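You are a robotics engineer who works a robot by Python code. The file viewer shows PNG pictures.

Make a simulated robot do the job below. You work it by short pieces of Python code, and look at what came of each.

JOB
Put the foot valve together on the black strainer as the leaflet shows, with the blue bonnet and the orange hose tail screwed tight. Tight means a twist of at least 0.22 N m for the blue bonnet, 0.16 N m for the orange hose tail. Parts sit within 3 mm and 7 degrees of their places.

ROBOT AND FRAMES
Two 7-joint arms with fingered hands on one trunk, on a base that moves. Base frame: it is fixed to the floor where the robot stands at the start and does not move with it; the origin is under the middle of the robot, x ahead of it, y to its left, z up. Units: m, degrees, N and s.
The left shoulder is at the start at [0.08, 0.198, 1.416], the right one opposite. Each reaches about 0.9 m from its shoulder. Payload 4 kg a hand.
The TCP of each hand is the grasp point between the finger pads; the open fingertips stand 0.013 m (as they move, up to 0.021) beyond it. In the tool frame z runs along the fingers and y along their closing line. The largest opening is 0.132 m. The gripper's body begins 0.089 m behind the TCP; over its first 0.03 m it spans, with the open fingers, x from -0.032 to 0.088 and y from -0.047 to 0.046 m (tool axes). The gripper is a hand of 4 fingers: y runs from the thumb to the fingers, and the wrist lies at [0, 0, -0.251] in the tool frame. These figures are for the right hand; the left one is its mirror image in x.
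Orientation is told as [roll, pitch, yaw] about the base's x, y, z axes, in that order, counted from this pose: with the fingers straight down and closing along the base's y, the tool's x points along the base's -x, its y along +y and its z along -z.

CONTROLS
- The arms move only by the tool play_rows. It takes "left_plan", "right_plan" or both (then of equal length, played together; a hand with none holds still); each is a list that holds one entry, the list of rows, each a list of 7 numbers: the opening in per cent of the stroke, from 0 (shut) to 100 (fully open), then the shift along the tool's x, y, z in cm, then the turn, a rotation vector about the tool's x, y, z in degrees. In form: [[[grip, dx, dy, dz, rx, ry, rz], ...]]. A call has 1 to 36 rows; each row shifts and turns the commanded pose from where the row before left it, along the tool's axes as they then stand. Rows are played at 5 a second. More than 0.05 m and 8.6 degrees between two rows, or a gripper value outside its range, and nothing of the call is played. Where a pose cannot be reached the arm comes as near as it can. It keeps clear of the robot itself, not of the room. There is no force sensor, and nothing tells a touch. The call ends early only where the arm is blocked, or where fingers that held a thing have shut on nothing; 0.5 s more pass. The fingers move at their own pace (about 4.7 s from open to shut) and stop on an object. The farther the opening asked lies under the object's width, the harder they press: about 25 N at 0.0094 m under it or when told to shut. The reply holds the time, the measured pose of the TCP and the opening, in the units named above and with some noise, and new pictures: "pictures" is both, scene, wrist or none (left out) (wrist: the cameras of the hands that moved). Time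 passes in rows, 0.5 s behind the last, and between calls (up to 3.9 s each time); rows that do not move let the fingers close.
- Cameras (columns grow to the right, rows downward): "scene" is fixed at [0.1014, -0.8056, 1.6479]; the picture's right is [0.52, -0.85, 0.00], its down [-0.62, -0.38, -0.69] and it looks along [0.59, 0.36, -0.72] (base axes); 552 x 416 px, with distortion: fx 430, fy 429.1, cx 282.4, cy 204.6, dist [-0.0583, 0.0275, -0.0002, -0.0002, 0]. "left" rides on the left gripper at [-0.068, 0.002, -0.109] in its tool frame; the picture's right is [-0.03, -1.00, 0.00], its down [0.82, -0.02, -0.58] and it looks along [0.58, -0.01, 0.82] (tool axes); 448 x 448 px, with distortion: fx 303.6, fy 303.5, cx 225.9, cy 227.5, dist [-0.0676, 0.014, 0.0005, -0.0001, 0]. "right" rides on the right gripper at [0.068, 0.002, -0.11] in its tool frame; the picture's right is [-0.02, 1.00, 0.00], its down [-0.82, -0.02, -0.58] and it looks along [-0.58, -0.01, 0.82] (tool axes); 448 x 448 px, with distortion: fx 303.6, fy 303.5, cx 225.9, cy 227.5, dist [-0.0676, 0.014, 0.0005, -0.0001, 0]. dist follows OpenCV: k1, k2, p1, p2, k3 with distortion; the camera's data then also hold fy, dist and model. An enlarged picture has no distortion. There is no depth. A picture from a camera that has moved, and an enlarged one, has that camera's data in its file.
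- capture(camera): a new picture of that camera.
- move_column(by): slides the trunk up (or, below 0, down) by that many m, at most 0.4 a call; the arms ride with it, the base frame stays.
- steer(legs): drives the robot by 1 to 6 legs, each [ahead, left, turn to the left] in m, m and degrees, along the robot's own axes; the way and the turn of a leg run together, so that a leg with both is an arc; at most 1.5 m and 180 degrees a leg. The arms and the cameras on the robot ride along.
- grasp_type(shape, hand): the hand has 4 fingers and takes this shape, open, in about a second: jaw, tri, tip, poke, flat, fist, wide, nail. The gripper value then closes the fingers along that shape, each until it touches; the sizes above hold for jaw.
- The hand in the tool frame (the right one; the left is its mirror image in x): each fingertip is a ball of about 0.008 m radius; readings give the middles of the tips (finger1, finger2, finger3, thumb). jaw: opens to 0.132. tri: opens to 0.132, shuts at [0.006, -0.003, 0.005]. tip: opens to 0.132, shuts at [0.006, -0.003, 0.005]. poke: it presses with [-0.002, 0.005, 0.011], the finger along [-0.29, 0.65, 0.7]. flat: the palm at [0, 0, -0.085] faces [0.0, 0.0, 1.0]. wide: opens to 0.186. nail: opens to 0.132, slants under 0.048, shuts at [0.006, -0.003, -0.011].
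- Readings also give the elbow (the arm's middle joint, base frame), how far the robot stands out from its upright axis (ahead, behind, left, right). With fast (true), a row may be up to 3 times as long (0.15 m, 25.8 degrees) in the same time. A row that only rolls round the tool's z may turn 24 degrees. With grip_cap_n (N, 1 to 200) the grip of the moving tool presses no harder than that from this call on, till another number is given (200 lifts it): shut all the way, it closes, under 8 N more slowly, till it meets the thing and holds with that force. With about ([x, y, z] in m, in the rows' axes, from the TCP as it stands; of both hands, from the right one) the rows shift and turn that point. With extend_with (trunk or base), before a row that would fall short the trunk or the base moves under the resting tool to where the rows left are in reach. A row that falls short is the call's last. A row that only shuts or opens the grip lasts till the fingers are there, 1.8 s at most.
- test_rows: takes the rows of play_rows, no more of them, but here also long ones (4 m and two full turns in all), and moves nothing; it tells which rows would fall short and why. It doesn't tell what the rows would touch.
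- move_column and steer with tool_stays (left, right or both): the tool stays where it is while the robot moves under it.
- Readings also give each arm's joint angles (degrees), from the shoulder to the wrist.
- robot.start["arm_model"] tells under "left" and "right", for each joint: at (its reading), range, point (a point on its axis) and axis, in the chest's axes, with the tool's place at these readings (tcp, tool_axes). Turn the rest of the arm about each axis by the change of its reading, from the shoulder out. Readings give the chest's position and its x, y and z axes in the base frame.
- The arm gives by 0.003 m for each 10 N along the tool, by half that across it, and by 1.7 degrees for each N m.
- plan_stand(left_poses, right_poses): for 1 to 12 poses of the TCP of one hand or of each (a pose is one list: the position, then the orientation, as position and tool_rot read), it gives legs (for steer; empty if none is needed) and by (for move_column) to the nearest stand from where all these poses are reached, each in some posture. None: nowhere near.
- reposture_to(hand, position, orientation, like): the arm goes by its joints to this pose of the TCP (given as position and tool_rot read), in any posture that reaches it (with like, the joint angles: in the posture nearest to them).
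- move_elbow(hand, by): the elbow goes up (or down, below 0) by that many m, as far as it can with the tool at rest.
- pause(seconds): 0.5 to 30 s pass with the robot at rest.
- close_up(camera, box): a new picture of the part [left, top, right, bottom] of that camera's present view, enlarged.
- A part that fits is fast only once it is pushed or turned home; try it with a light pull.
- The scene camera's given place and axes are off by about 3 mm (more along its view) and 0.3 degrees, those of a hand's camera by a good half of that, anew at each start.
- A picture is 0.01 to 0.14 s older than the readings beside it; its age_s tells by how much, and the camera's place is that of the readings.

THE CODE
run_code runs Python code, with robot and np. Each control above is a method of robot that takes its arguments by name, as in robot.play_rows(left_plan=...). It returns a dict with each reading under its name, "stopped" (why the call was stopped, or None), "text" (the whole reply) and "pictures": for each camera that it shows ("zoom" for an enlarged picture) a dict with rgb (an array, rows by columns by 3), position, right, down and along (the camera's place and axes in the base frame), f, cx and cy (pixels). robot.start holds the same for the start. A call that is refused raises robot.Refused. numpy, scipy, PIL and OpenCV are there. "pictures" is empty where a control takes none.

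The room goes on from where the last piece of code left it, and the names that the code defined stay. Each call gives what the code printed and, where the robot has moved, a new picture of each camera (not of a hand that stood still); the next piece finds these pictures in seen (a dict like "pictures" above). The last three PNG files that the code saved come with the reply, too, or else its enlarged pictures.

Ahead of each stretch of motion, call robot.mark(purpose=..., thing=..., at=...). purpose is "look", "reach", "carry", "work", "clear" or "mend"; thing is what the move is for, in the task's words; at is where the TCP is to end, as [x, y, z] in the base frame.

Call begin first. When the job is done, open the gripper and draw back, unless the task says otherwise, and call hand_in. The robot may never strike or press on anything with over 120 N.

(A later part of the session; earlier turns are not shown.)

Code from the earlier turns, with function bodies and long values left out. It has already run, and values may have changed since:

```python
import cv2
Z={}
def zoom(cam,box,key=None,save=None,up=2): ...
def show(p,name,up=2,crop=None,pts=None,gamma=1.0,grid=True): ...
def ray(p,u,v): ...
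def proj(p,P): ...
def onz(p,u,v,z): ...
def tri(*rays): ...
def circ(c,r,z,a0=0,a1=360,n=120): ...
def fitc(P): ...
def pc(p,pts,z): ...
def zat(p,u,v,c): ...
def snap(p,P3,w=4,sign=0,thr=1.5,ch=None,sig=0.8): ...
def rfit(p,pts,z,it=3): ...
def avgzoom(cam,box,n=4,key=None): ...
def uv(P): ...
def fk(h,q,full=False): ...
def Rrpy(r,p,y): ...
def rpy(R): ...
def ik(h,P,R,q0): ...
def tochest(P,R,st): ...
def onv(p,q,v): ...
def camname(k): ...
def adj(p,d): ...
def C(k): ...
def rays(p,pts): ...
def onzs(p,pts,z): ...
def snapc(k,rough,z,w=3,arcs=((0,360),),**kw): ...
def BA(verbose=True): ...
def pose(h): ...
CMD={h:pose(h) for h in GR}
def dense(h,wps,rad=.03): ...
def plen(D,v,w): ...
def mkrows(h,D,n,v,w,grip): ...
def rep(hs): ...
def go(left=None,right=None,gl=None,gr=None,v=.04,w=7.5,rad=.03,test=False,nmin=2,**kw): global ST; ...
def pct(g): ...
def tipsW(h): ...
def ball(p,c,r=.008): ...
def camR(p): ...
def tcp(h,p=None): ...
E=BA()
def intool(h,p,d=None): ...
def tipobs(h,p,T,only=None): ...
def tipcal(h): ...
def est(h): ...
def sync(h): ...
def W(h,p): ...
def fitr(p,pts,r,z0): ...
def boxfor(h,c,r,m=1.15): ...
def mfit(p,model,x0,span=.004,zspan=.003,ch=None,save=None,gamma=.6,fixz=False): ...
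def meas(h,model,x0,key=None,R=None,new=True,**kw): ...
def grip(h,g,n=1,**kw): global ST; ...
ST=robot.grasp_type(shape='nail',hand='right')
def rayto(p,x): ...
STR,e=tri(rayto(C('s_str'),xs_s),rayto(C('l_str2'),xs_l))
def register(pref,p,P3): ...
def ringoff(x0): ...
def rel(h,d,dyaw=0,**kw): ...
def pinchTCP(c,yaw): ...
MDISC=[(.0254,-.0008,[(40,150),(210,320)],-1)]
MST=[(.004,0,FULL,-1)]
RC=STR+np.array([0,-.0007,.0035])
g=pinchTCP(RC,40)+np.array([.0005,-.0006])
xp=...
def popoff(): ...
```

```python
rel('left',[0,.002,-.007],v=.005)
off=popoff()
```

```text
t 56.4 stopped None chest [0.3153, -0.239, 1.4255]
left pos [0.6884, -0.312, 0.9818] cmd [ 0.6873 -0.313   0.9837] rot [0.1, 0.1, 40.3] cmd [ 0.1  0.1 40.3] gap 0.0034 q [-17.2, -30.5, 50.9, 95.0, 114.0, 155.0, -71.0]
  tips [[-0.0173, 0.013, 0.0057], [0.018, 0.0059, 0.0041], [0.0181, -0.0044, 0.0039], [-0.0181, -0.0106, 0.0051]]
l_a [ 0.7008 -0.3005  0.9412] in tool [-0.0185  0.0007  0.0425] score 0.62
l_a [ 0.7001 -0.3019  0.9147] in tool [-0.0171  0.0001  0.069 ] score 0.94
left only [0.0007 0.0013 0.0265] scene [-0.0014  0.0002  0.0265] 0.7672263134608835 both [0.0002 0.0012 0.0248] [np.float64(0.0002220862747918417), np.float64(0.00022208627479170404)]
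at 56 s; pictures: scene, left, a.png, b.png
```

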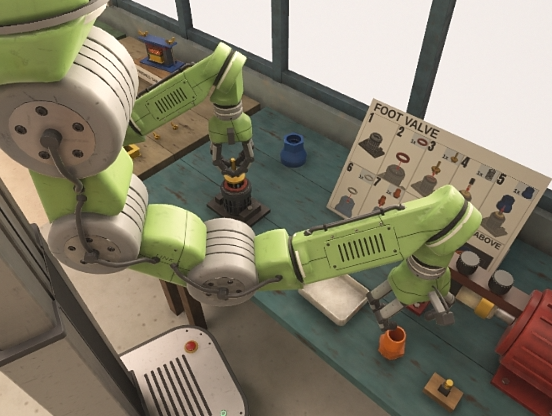

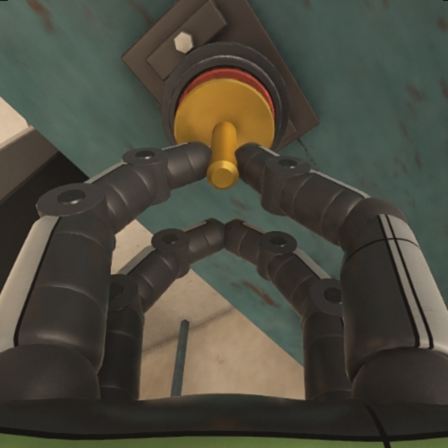

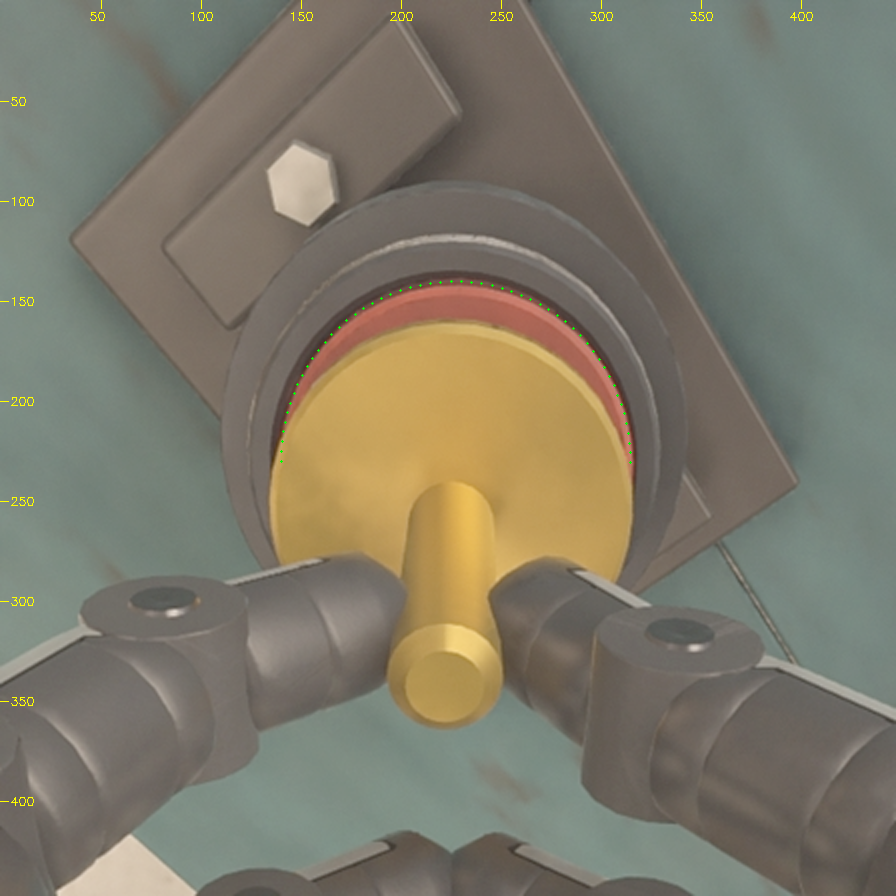

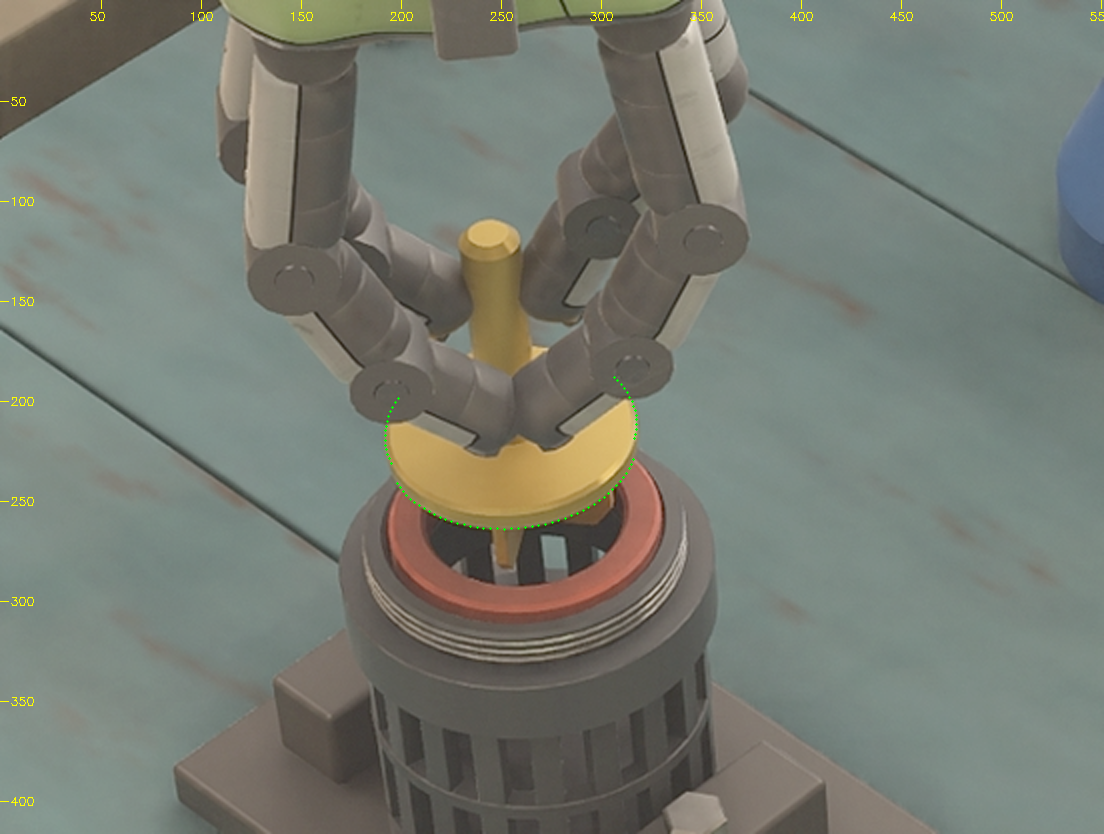

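```python
P,R=CMD['left']; e=rpy(R)
go(left=[[*(P+[0,-.0003,-.002]),*e],[*(P+[0,-.0003,-.018]),*e]],v=.004,rad=.002)
off=popoff()
```

```text
t 58.0 stopped None chest [0.3153, -0.239, 1.4255]
left pos [0.6876, -0.3125, 0.9648] cmd [ 0.6873 -0.3133  0.9657] rot [0.1, 0.1, 40.3] cmd [ 0.1  0.1 40.3] gap 0.0034 q [-17.3, -27.9, 44.8, 96.8, 118.0, 150.4, -66.9]
  tips [[-0.0173, 0.013, 0.0057], [0.018, 0.0059, 0.0041], [0.0181, -0.0044, 0.0039], [-0.0181, -0.0106, 0.0051]]
l_a [ 0.7009 -0.3006  0.9236] in tool [-0.0187  0.0008  0.0421] score 0.60
l_a [ 0.7001 -0.3015  0.9147] in tool [-0.0175  0.0006  0.051 ] score 0.96
left only [0.0008 0.001  0.0089] scene [0.0005 0.0014 0.0089] 0.7240241647942431 both [0.0006 0.0012 0.009 ] [np.float64(0.00024729443911781785), np.float64(0.000247294439117647)]
at 58 s; pictures: scene, left, a.png, b.png
```

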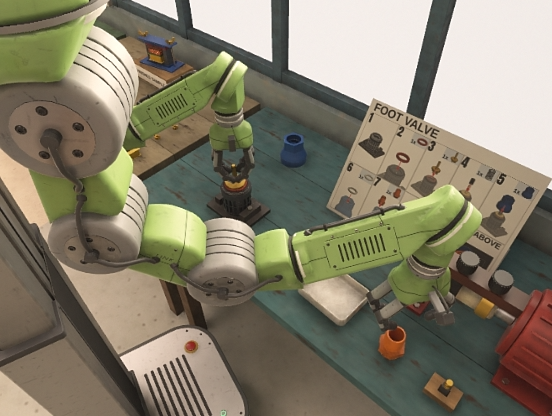

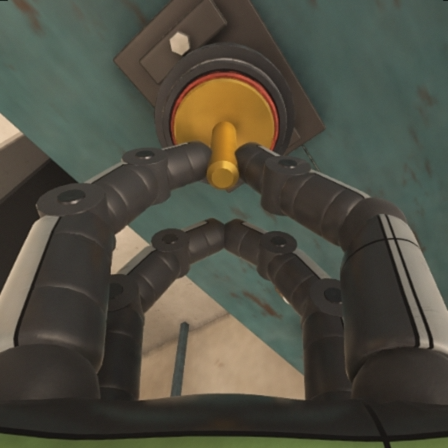

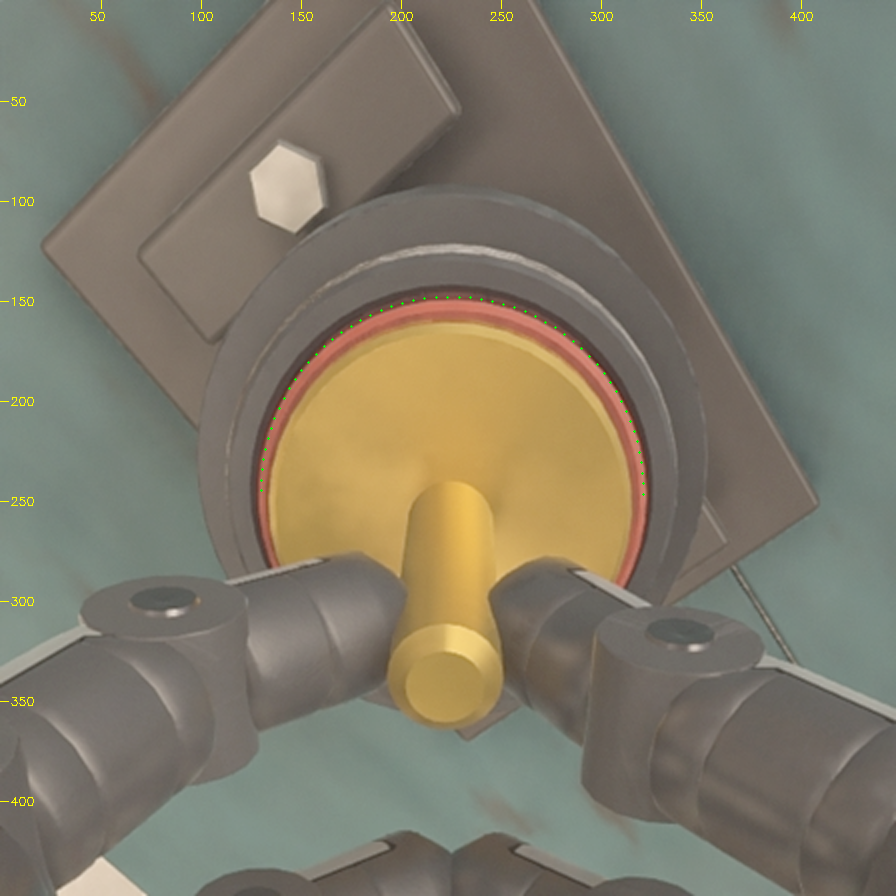

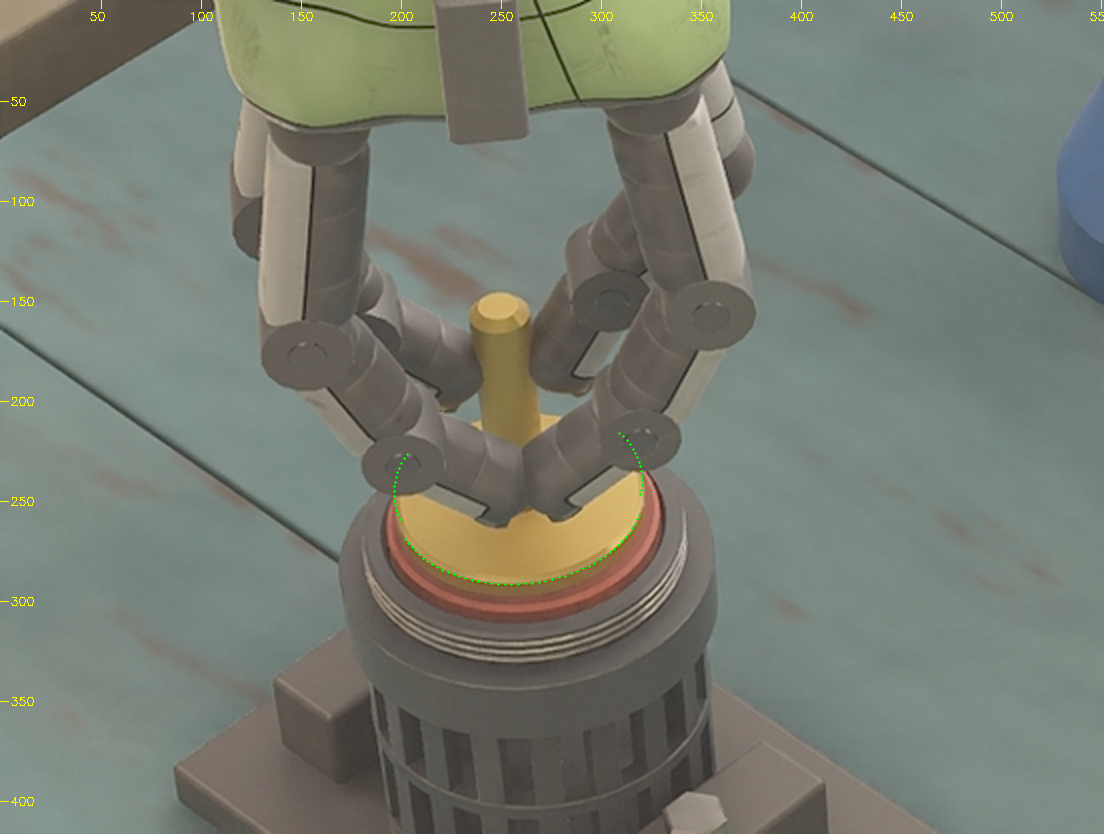

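```python
rel('left',[0,0,-.0025],v=.004)
robot.mark(purpose='clear',thing='brass poppet',at=[.6873,-.3133,1.0])
grip('left',pct(.036))
P,R=CMD['left']
xp=meas('left',MDISC,P+R@[-.0184,.0007,.042],ch=[.5,1,-1],zspan=.001,R=.052,key='l_a',save='a.png')
zoom('scene',[192,140,284,209],'s_a'); show(Z['s_a'],'b.png',gamma=.8)
```

```text
t 59.1 stopped None chest [0.3149, -0.2386, 1.4256]
left pos [0.6879, -0.3132, 0.9634] cmd [ 0.6873 -0.3133  0.9632] rot [0.0, -0.1, 40.3] cmd [ 0.1  0.1 40.3] gap 0.0031 q [-17.4, -27.7, 44.4, 96.9, 118.1, 150.0, -66.5]
  tips [[-0.0173, 0.013, 0.0057], [0.018, 0.0059, 0.0041], [0.0181, -0.0044, 0.0039], [-0.0181, -0.0106, 0.0051]]
t 60.5 stopped None chest [0.3153, -0.239, 1.4255]
left pos [0.6883, -0.3115, 0.9612] cmd [ 0.6873 -0.3133  0.9632] rot [0.1, 0.1, 40.3] cmd [ 0.1  0.1 40.3] gap 0.0348 q [-17.3, -27.5, 43.9, 97.0, 118.6, 149.5, -66.2]
  tips [[-0.0184, 0.0258, 0.0044], [0.0177, 0.0244, 0.0057], [0.0176, -0.0261, 0.0054], [-0.0171, -0.0263, 0.0061]]
l_a [ 0.7006 -0.3003  0.924 ] in tool [-0.0186  0.0012  0.0392] score 0.93
at 61 s; pictures: scene, left, a.png, b.png
```

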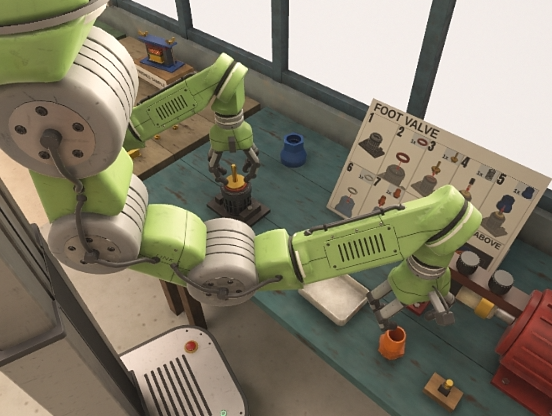

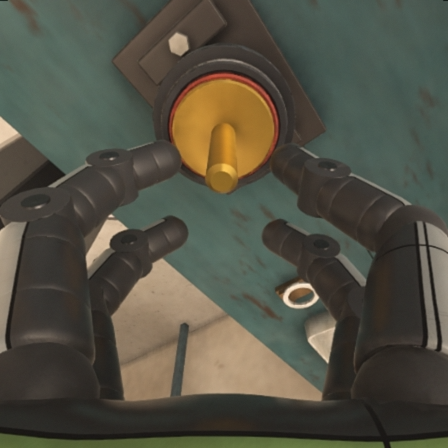

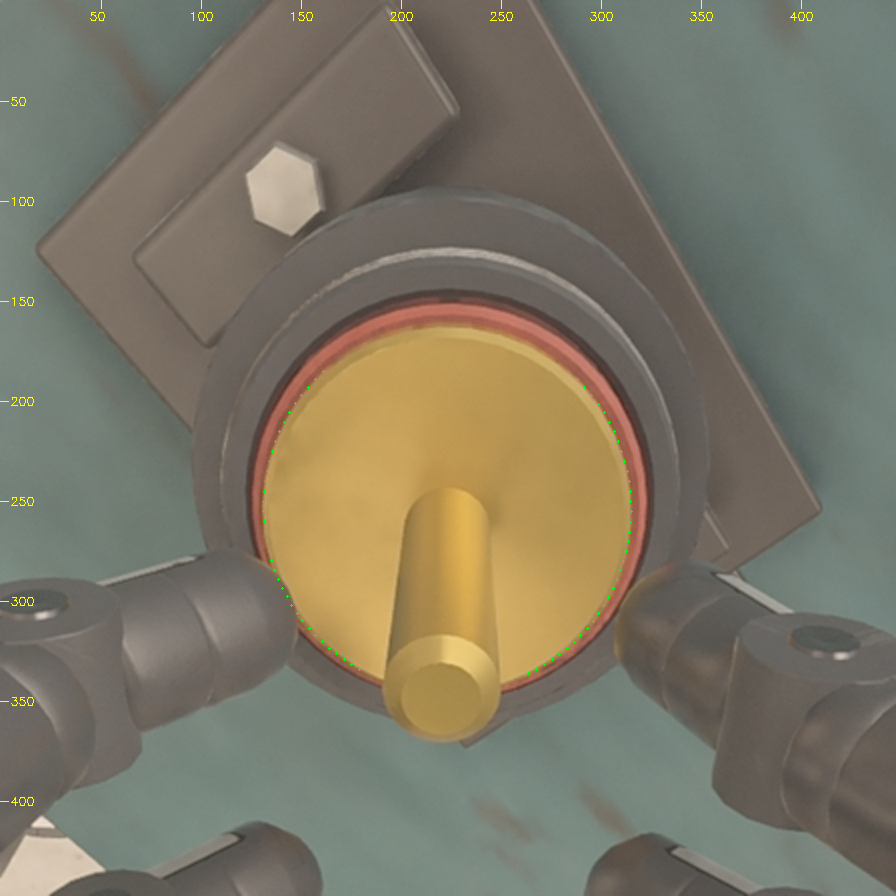

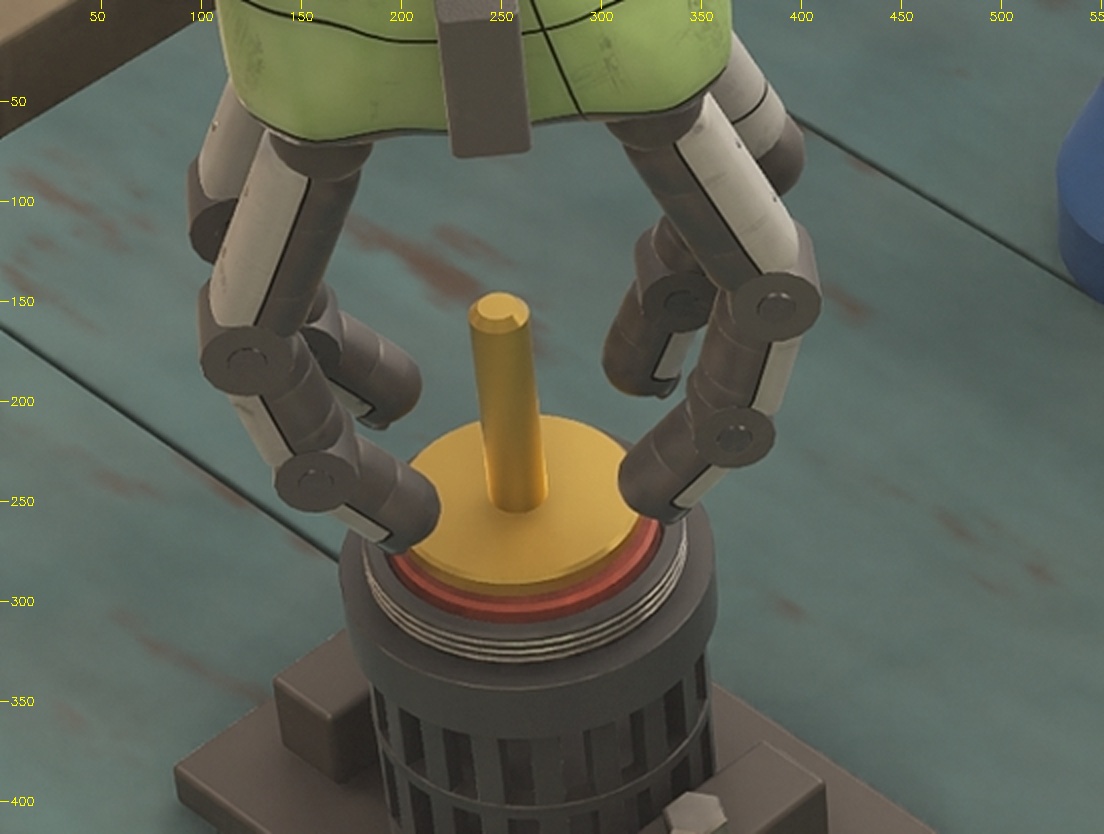

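```python
xs=meas('left',[(.02805,0,[(-85,85)],-1)],RC,ch=[1,-.8,0],new=False,fixz=True,key='l_a')
print(tri(ray(C('s_a'),249.3,152.7),ray(C('l_a'),220.5,350)))
sync('left')
xs=meas('left',[(.039,-.0083,[(-100,100)],0)],STR,new=False,fixz=True,span=.003,key='l_a')
pl=W('left',Z['l_a']); pl['position']=pl['position']+STR-xs
STEM,e=tri(ray(C('s_a'),249.3,152.7),ray(pl,220.5,350)); print(STEM,STEM-STR,e); Z['l_seat']=Z['l_a']; Z['s_seat']=Z['s_a']
SPR=E['sprtop'].copy(); g=pinchTCP(SPR,40); P=CMD['left'][0]
robot.mark(purpose='reach',thing='spring',at=[float(g[0]),float(g[1]),.845])
go(left=[[P[0],P[1],1.008,40],[.76,-.245,1.0,40],[*g,.915,40],[*g,.872,40]],v=.03,rad=.022)
print(est('left')[0])
zoom('left',boxfor('left',SPR,.022),'l_t'); show(Z['l_t'],'a.png',pts=proj(W('left',Z['l_t']),circ(SPR,.0087,SPR[2],n=40)))
zoom('scene',[192,140,284,209],'s_seat'); show(Z['s_seat'],'b.png',up=4,crop=(150,130,380,360),gamma=.8)
```

```text
l_a [ 0.6998 -0.3013  0.9147] in tool [-0.0175  0.001   0.0485] score 0.93
(array([ 0.7014, -0.3012,  0.9723]), [np.float64(0.0003884422569096618), np.float64(0.0003884422569095898)])
l_a [ 0.702  -0.3     0.9112] in tool [-0.0182  0.001   0.0497] score 0.37
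[ 0.701  -0.3009  0.9724] [-0.0005 -0.0001  0.0612] [np.float64(0.00011972140913542143), np.float64(0.00011972140913537974)]
t 64.7 stopped None chest [0.3171, -0.2392, 1.4211]
left pos [0.9032, -0.1075, 0.8743] cmd [ 0.8996 -0.1075  0.872 ] rot [-0.1, 0.2, 39.8] cmd [ 0.  0. 40.] gap 0.0346 q [26.8, -0.2, 31.6, 64.6, 140.2, 118.2, -89.2]
  tips [[-0.0184, 0.0258, 0.0044], [0.0179, 0.0261, 0.0063], [0.0176, -0.0261, 0.0054], [-0.0171, -0.0263, 0.0061]]
[ 0.903  -0.1079  0.8736]
at 65 s; pictures: scene, left, a.png, b.png
```

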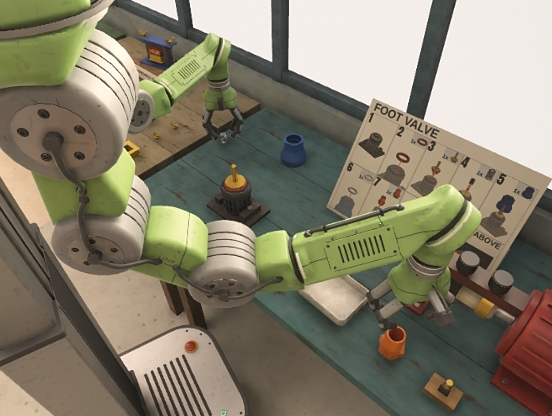

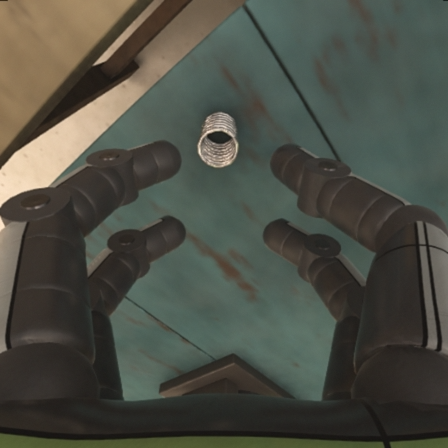

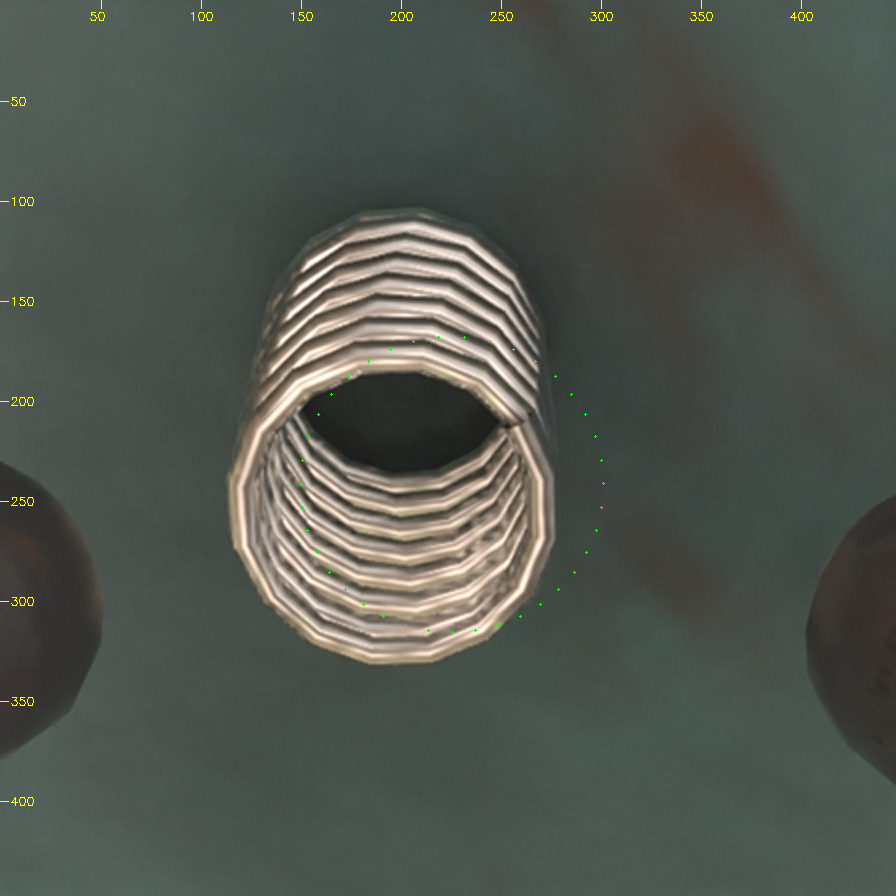

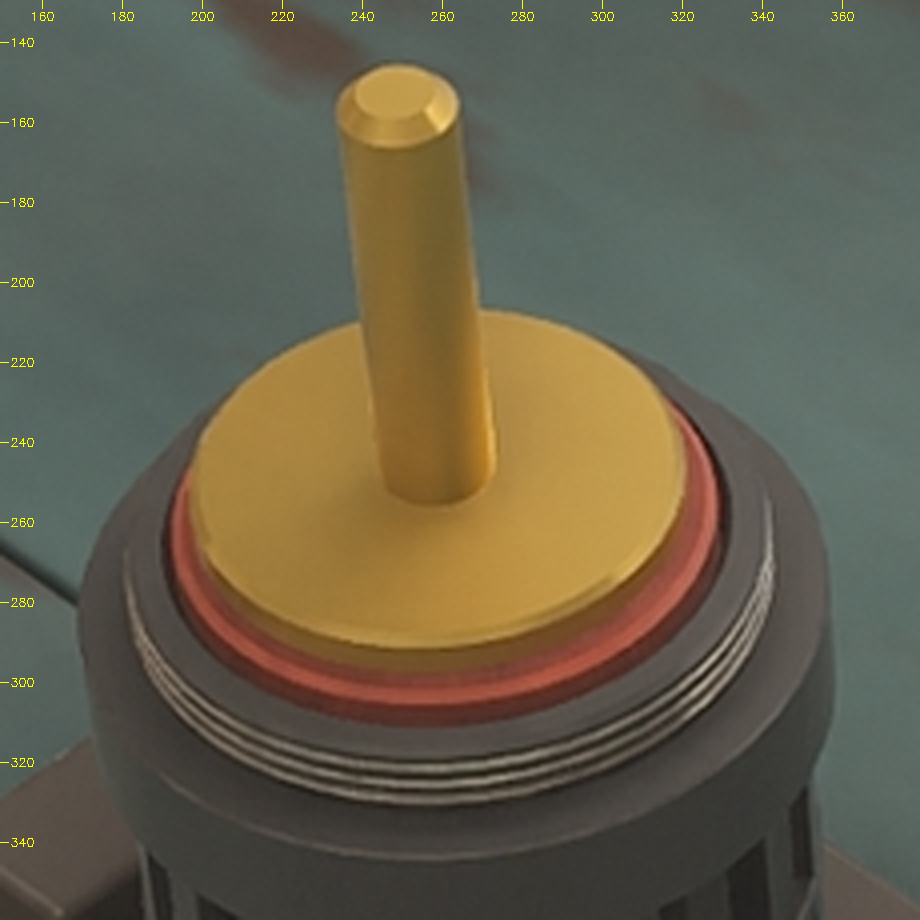

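```python
sync('left')
c,rs=pc(C('l_spr'),[(171,243),(261,257),(210,206),(222,294),(184,212),(249,286),(183,276),(250,225)],SPR[2]); print(c,rs)
x,sd=fitr(W('left',Z['l_t']),np.array([(118,250),(272,252),(197,181),(197,327),(140,202),(250,307),(138,302),(254,213)],float),rs,SPR[2]); print(x,sd)
x=onz(W('left',Z['l_t']),195,254,SPR[2]+.0005); print(x)
g=pinchTCP(x,40); P=CMD['left'][0]; print(g-P[:2])
go(left=[[*g,.846,40]],gl=pct(.027),v=.01)
print(est('left')[0])
zoom('left',boxfor('left',SPR,.022),'l_t'); show(Z['l_t'],'a.png',pts=proj(W('left',Z['l_t']),circ(x,rs,x[2],n=40)))
```

```text
[ 0.9131 -0.0958] 0.008777463350007574
[ 0.9135 -0.0948  0.8492] 0.0001281529825388984
[ 0.9134 -0.0948  0.8479]
[-0.0035  0.0015]
t 66.2 stopped None chest [0.3173, -0.2392, 1.421]
left pos [0.8985, -0.1051, 0.8447] cmd [ 0.8996 -0.1064  0.846 ] rot [0.1, -0.1, 39.9] cmd [ 0.  0. 40.] gap 0.0265 q [26.9, 0.6, 27.9, 63.3, 143.4, 111.9, -85.9]
  tips [[-0.0175, 0.0205, 0.0054], [0.0184, 0.0214, 0.0049], [0.0178, -0.0205, 0.0055], [-0.0191, -0.0211, 0.0052]]
[ 0.8988 -0.1057  0.8447]
at 66 s; pictures: scene, left, a.png
```

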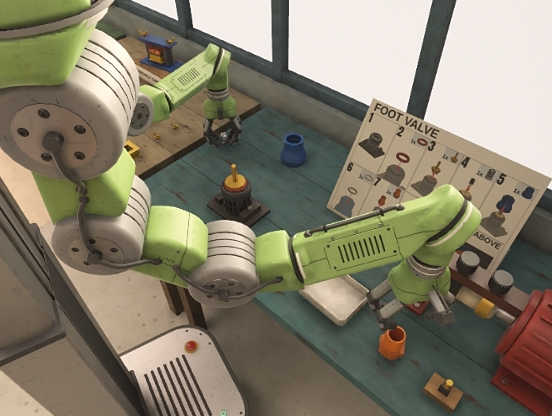

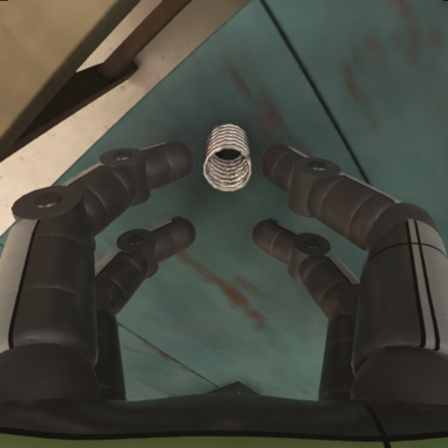

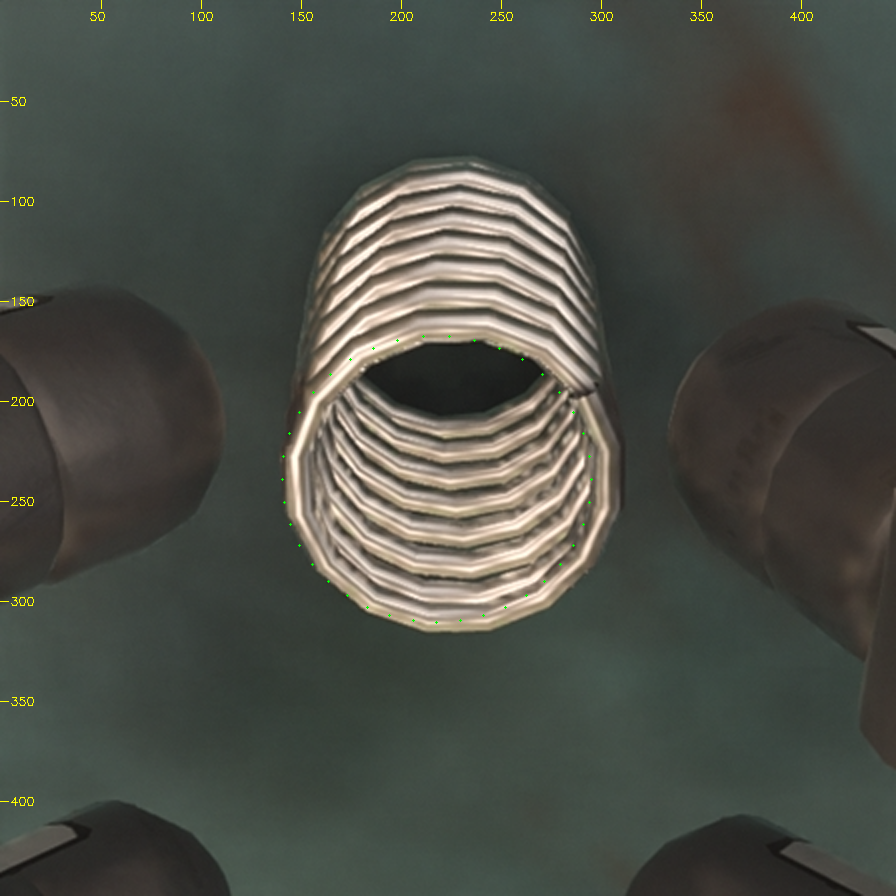

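```python
grip('left',0,2,grip_cap_n=6)
BX=boxfor('left',SPR,.022)
zoom('left',BX,'l_t'); show(Z['l_t'],'a.png')
g=pinchTCP(STEM,40)
robot.mark(purpose='carry',thing='spring',at=[float(g[0]),float(g[1]),.948])
rel('left',[0,0,.02],v=.008)
zoom('left',BX,'l_t'); show(Z['l_t'],'b.png')
zoom('scene',[180,90,272,159],'s_t'); show(Z['s_t'],'c.png',gamma=.8)
```

```text
t 68.2 stopped None chest [0.3172, -0.2392, 1.421]
left pos [0.8964, -0.1067, 0.8436] cmd [ 0.8996 -0.1064  0.846 ] rot [0.1, -0.3, 40.0] cmd [ 0.  0. 40.] gap 0.0091 q [26.8, 0.4, 27.9, 63.6, 143.3, 111.8, -85.8]
  tips [[-0.0182, 0.0167, 0.0052], [0.0179, 0.0066, 0.0047], [0.018, -0.0035, 0.0048], [-0.0184, -0.0141, 0.0052]]
t 69.6 stopped None chest [0.3171, -0.2392, 1.421]
left pos [0.8955, -0.1062, 0.8638] cmd [ 0.8996 -0.1064  0.866 ] rot [0.1, -0.3, 39.8] cmd [ 0.  0. 40.] gap 0.009 q [26.9, -1.5, 31.0, 65.6, 140.8, 116.5, -88.4]
  tips [[-0.0182, 0.0167, 0.0052], [0.0179, 0.0066, 0.0047], [0.018, -0.0035, 0.0048], [-0.0184, -0.0141, 0.0052]]
at 70 s; pictures: scene, left, a.png, b.png, c.png
```

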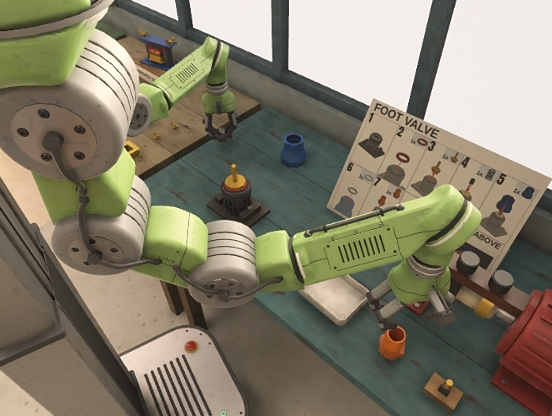

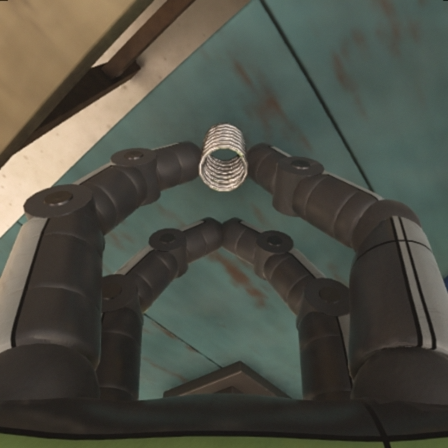

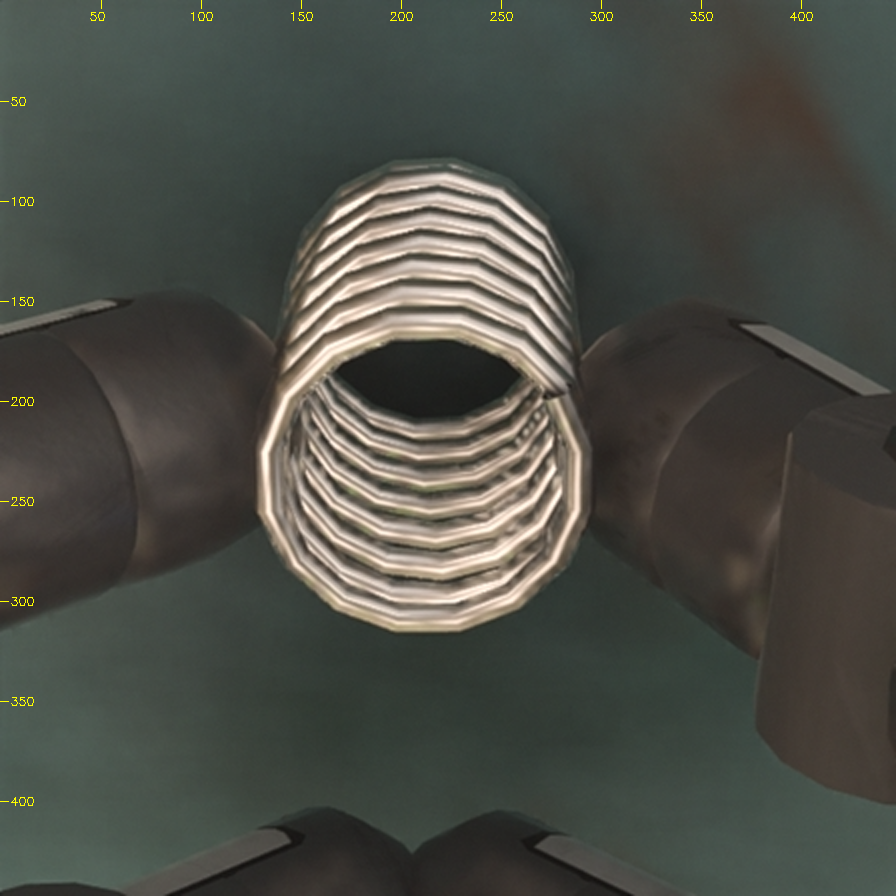

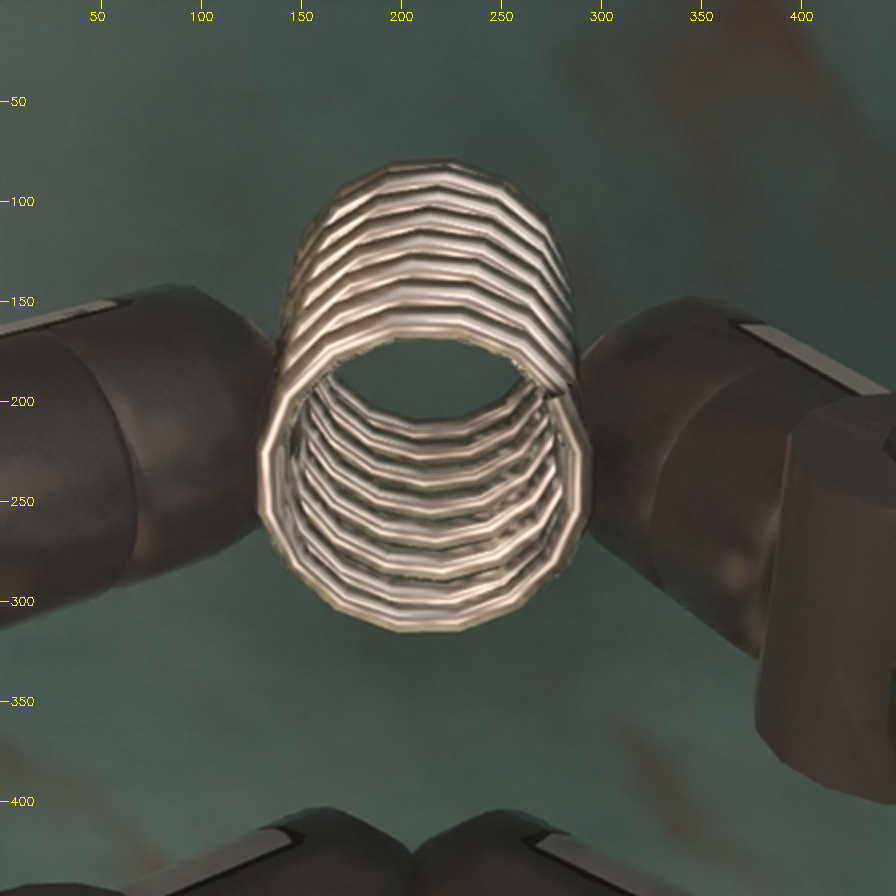

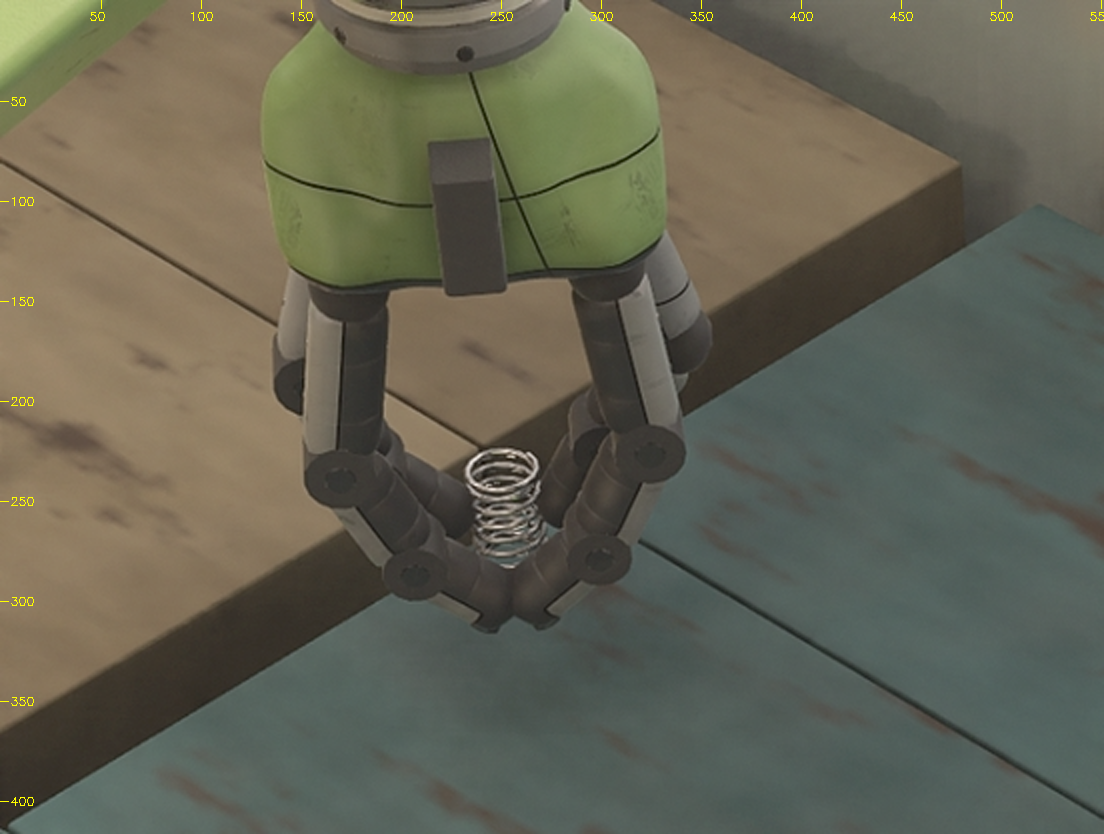

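```python
sync('left')
g=(STEM-Rrpy(0,0,40)@np.array([-.0186,.0012,0]))[:2]+np.array([.001,.001])
go(left=[[.84,-.165,.975,40],[.76,-.24,1.014,40],[*g,1.014,40],[*g,1.004,40]],v=.018,rad=.05)
if not ST['stopped']:
    print(est('left')[0],rpy(est('left')[1])); sync('left')
    zoom('left',[180,105,270,195],'l_a'); show(Z['l_a'],'a.png'); zoom('left',[150,10,300,160],'l_b'); show(Z['l_b'],'c.png')
    zoom('scene',[192,130,284,199],'s_a'); show(Z['s_a'],'b.png',up=4,crop=(140,110,370,340),gamma=.8)
```

```text
t 75.1 stopped None chest [0.3152, -0.2406, 1.4249]
left pos [0.6895, -0.3143, 1.005] cmd [ 0.6885 -0.3128  1.004 ] rot [0.0, 0.0, 40.3] cmd [ 0.  0. 40.] gap 0.0088 q [-17.4, -35.3, 62.2, 89.2, 112.0, 157.1, -72.6]
  tips [[-0.0182, 0.0167, 0.0052], [0.0179, 0.0066, 0.0047], [0.018, -0.0035, 0.0048], [-0.0174, -0.0147, 0.0054]]
[ 0.6891 -0.3135  1.0051] [ 0.0176  0.0349 40.2657]
at 75 s; pictures: scene, left, a.png, c.png, b.png
```

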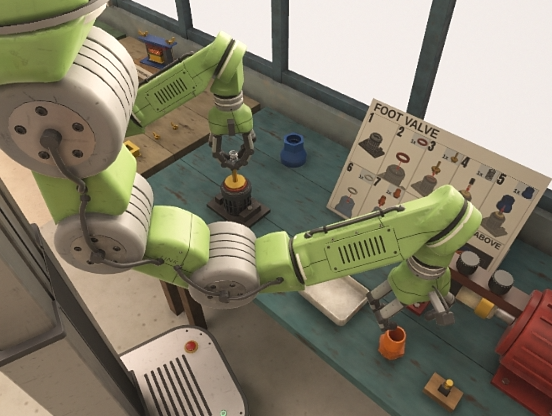

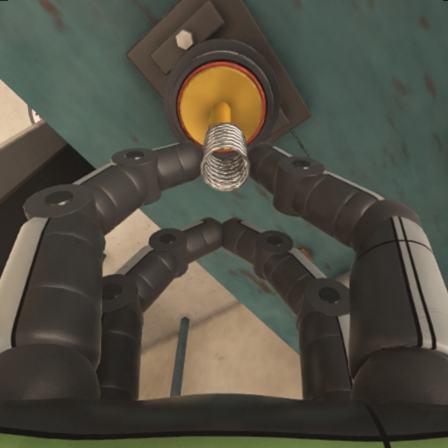

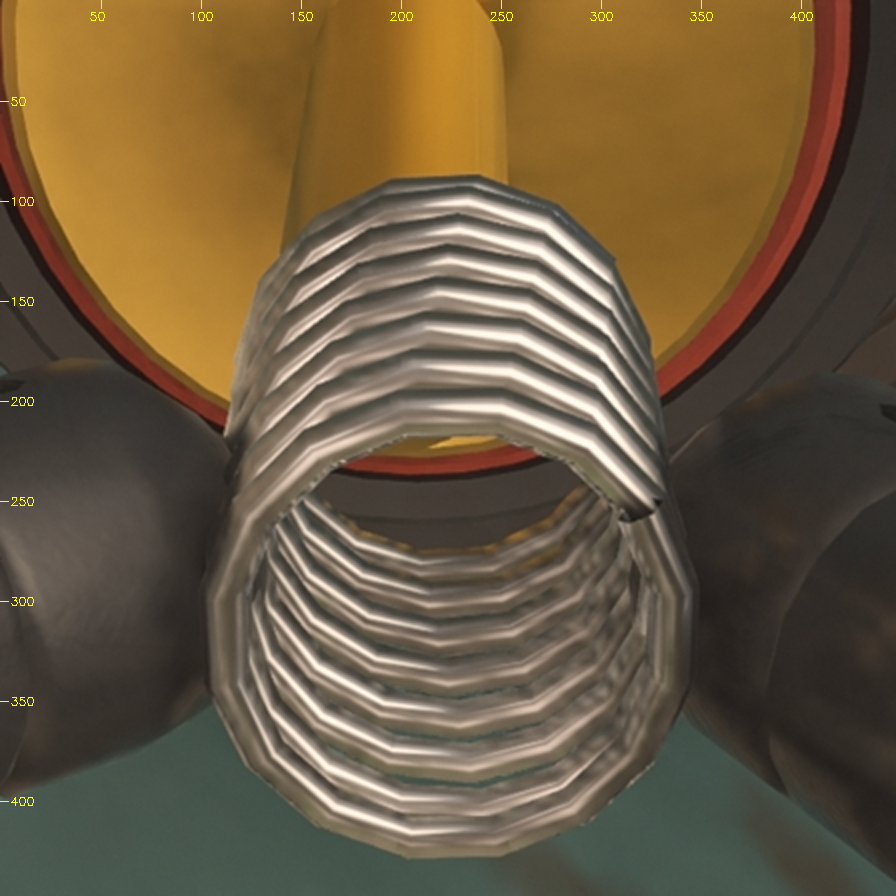

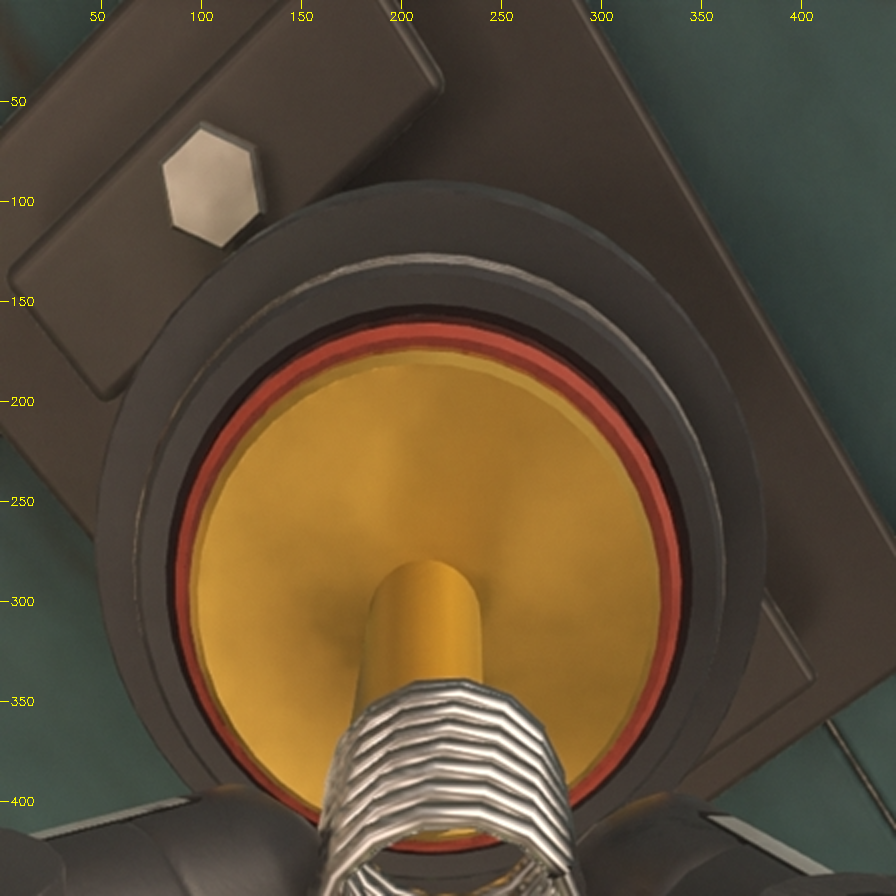

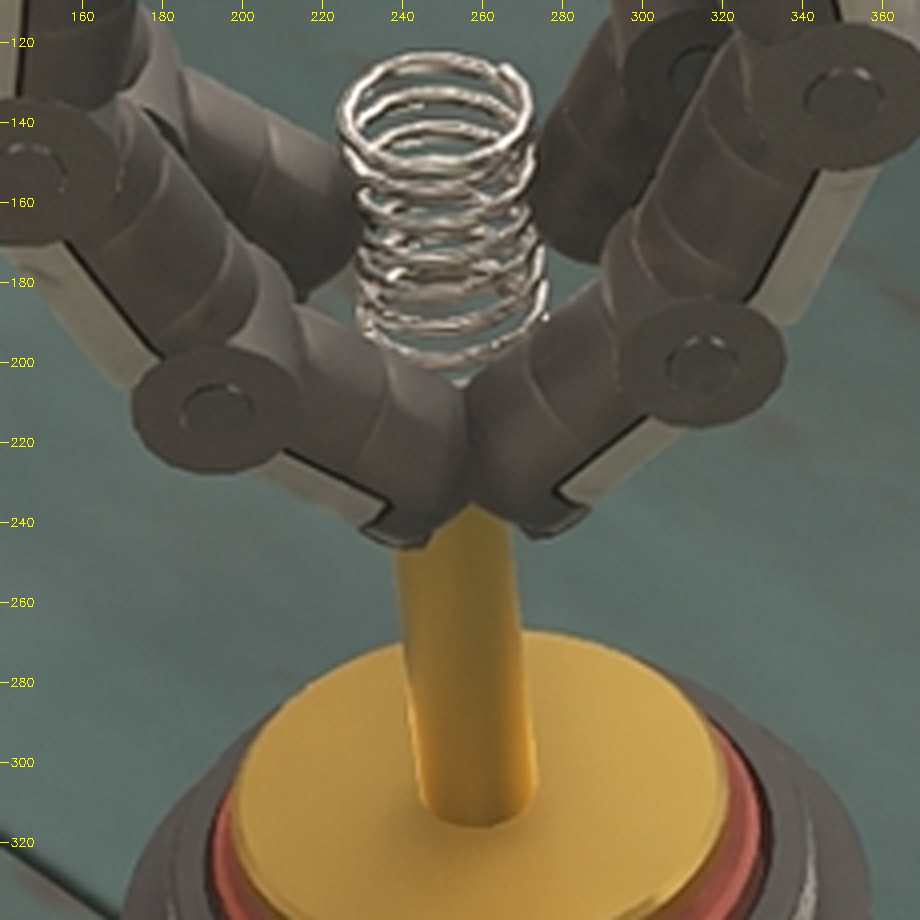

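```python
DISC=STEM-[0,0,.0509]
def leftreg(key):
    xd=meas('left',[(.0254,-.0008,[(-140,140)],-1)],DISC,ch=[0,1,-1],fixz=True,R=.04,key='l_b')
    pl=W('left',Z[key]); pl['position']=pl['position']+DISC-xd; return pl
pl=leftreg('l_a')
top,e=tri(ray(pl,225.5,317),ray(C('s_a'),248.5,137)); bot=onz(pl,222,190.6,top[2]-.027)
print(top-STEM,e,bot-STEM)
```

```text
l_b [ 0.7014 -0.2993  0.9215] in tool [-0.0186  0.0028  0.0836] score 0.92
[ 0.0027 -0.0014  0.0373] [np.float64(3.133249616597972e-05), np.float64(3.1332496165903974e-05)] [ 0.0027 -0.001   0.0103]
at 75 s; pictures: 207_zoom.png
```

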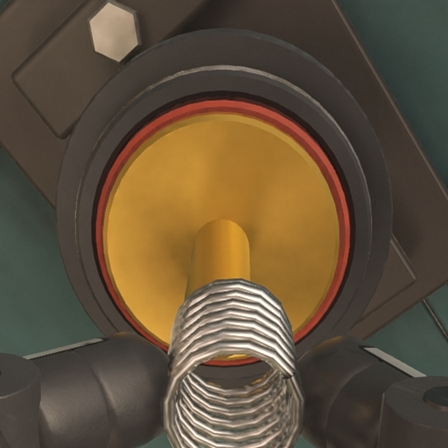

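```python
rel('left',[-.0023,.0008,-.0075],v=.005)
zoom('left',[180,105,270,195],'l_a'); pl=leftreg('l_a')
old=Z['s_a']['rgb'][118:160,220:278].copy(); zoom('scene',[192,130,284,199],'s_a')
m=cv2.matchTemplate(Z['s_a']['rgb'],old,cv2.TM_CCOEFF_NORMED); _,mx,_,loc=cv2.minMaxLoc(m); q=(248.5+loc[0]-220,137+loc[1]-118); print(mx,q)
top,e=tri(ray(pl,225.5,317),ray(C('s_a'),*q)); bot=onz(pl,222,190.6,top[2]-.027); print(top-STEM,e,bot-STEM)
show(Z['l_a'],'a.png'); show(Z['s_a'],'b.png',up=4,crop=(140,110,370,340),gamma=.8)
```

```text
t 76.4 stopped None chest [0.3164, -0.2397, 1.4276]
left pos [0.6868, -0.3121, 0.997] cmd [ 0.6868 -0.3127  0.9976] rot [0.0, 0.0, 40.3] cmd [ 0.   0.  40.3] gap 0.0088 q [-17.4, -37.1, 63.1, 87.8, 117.8, 150.5, -66.9]
  tips [[-0.0182, 0.0167, 0.0052], [0.0179, 0.0066, 0.0047], [0.018, -0.0035, 0.0048], [-0.0174, -0.0147, 0.0054]]
l_b [ 0.7005 -0.3001  0.9215] in tool [-0.0187  0.0008  0.0761] score 0.92
0.8493105173110962 (245.5, 153)
[ 0.0013 -0.      0.0297] [np.float64(0.000109169271234603), np.float64(0.00010916927123454216)] [0.0012 0.0005 0.0027]
at 76 s; pictures: scene, left, a.png, b.png
```

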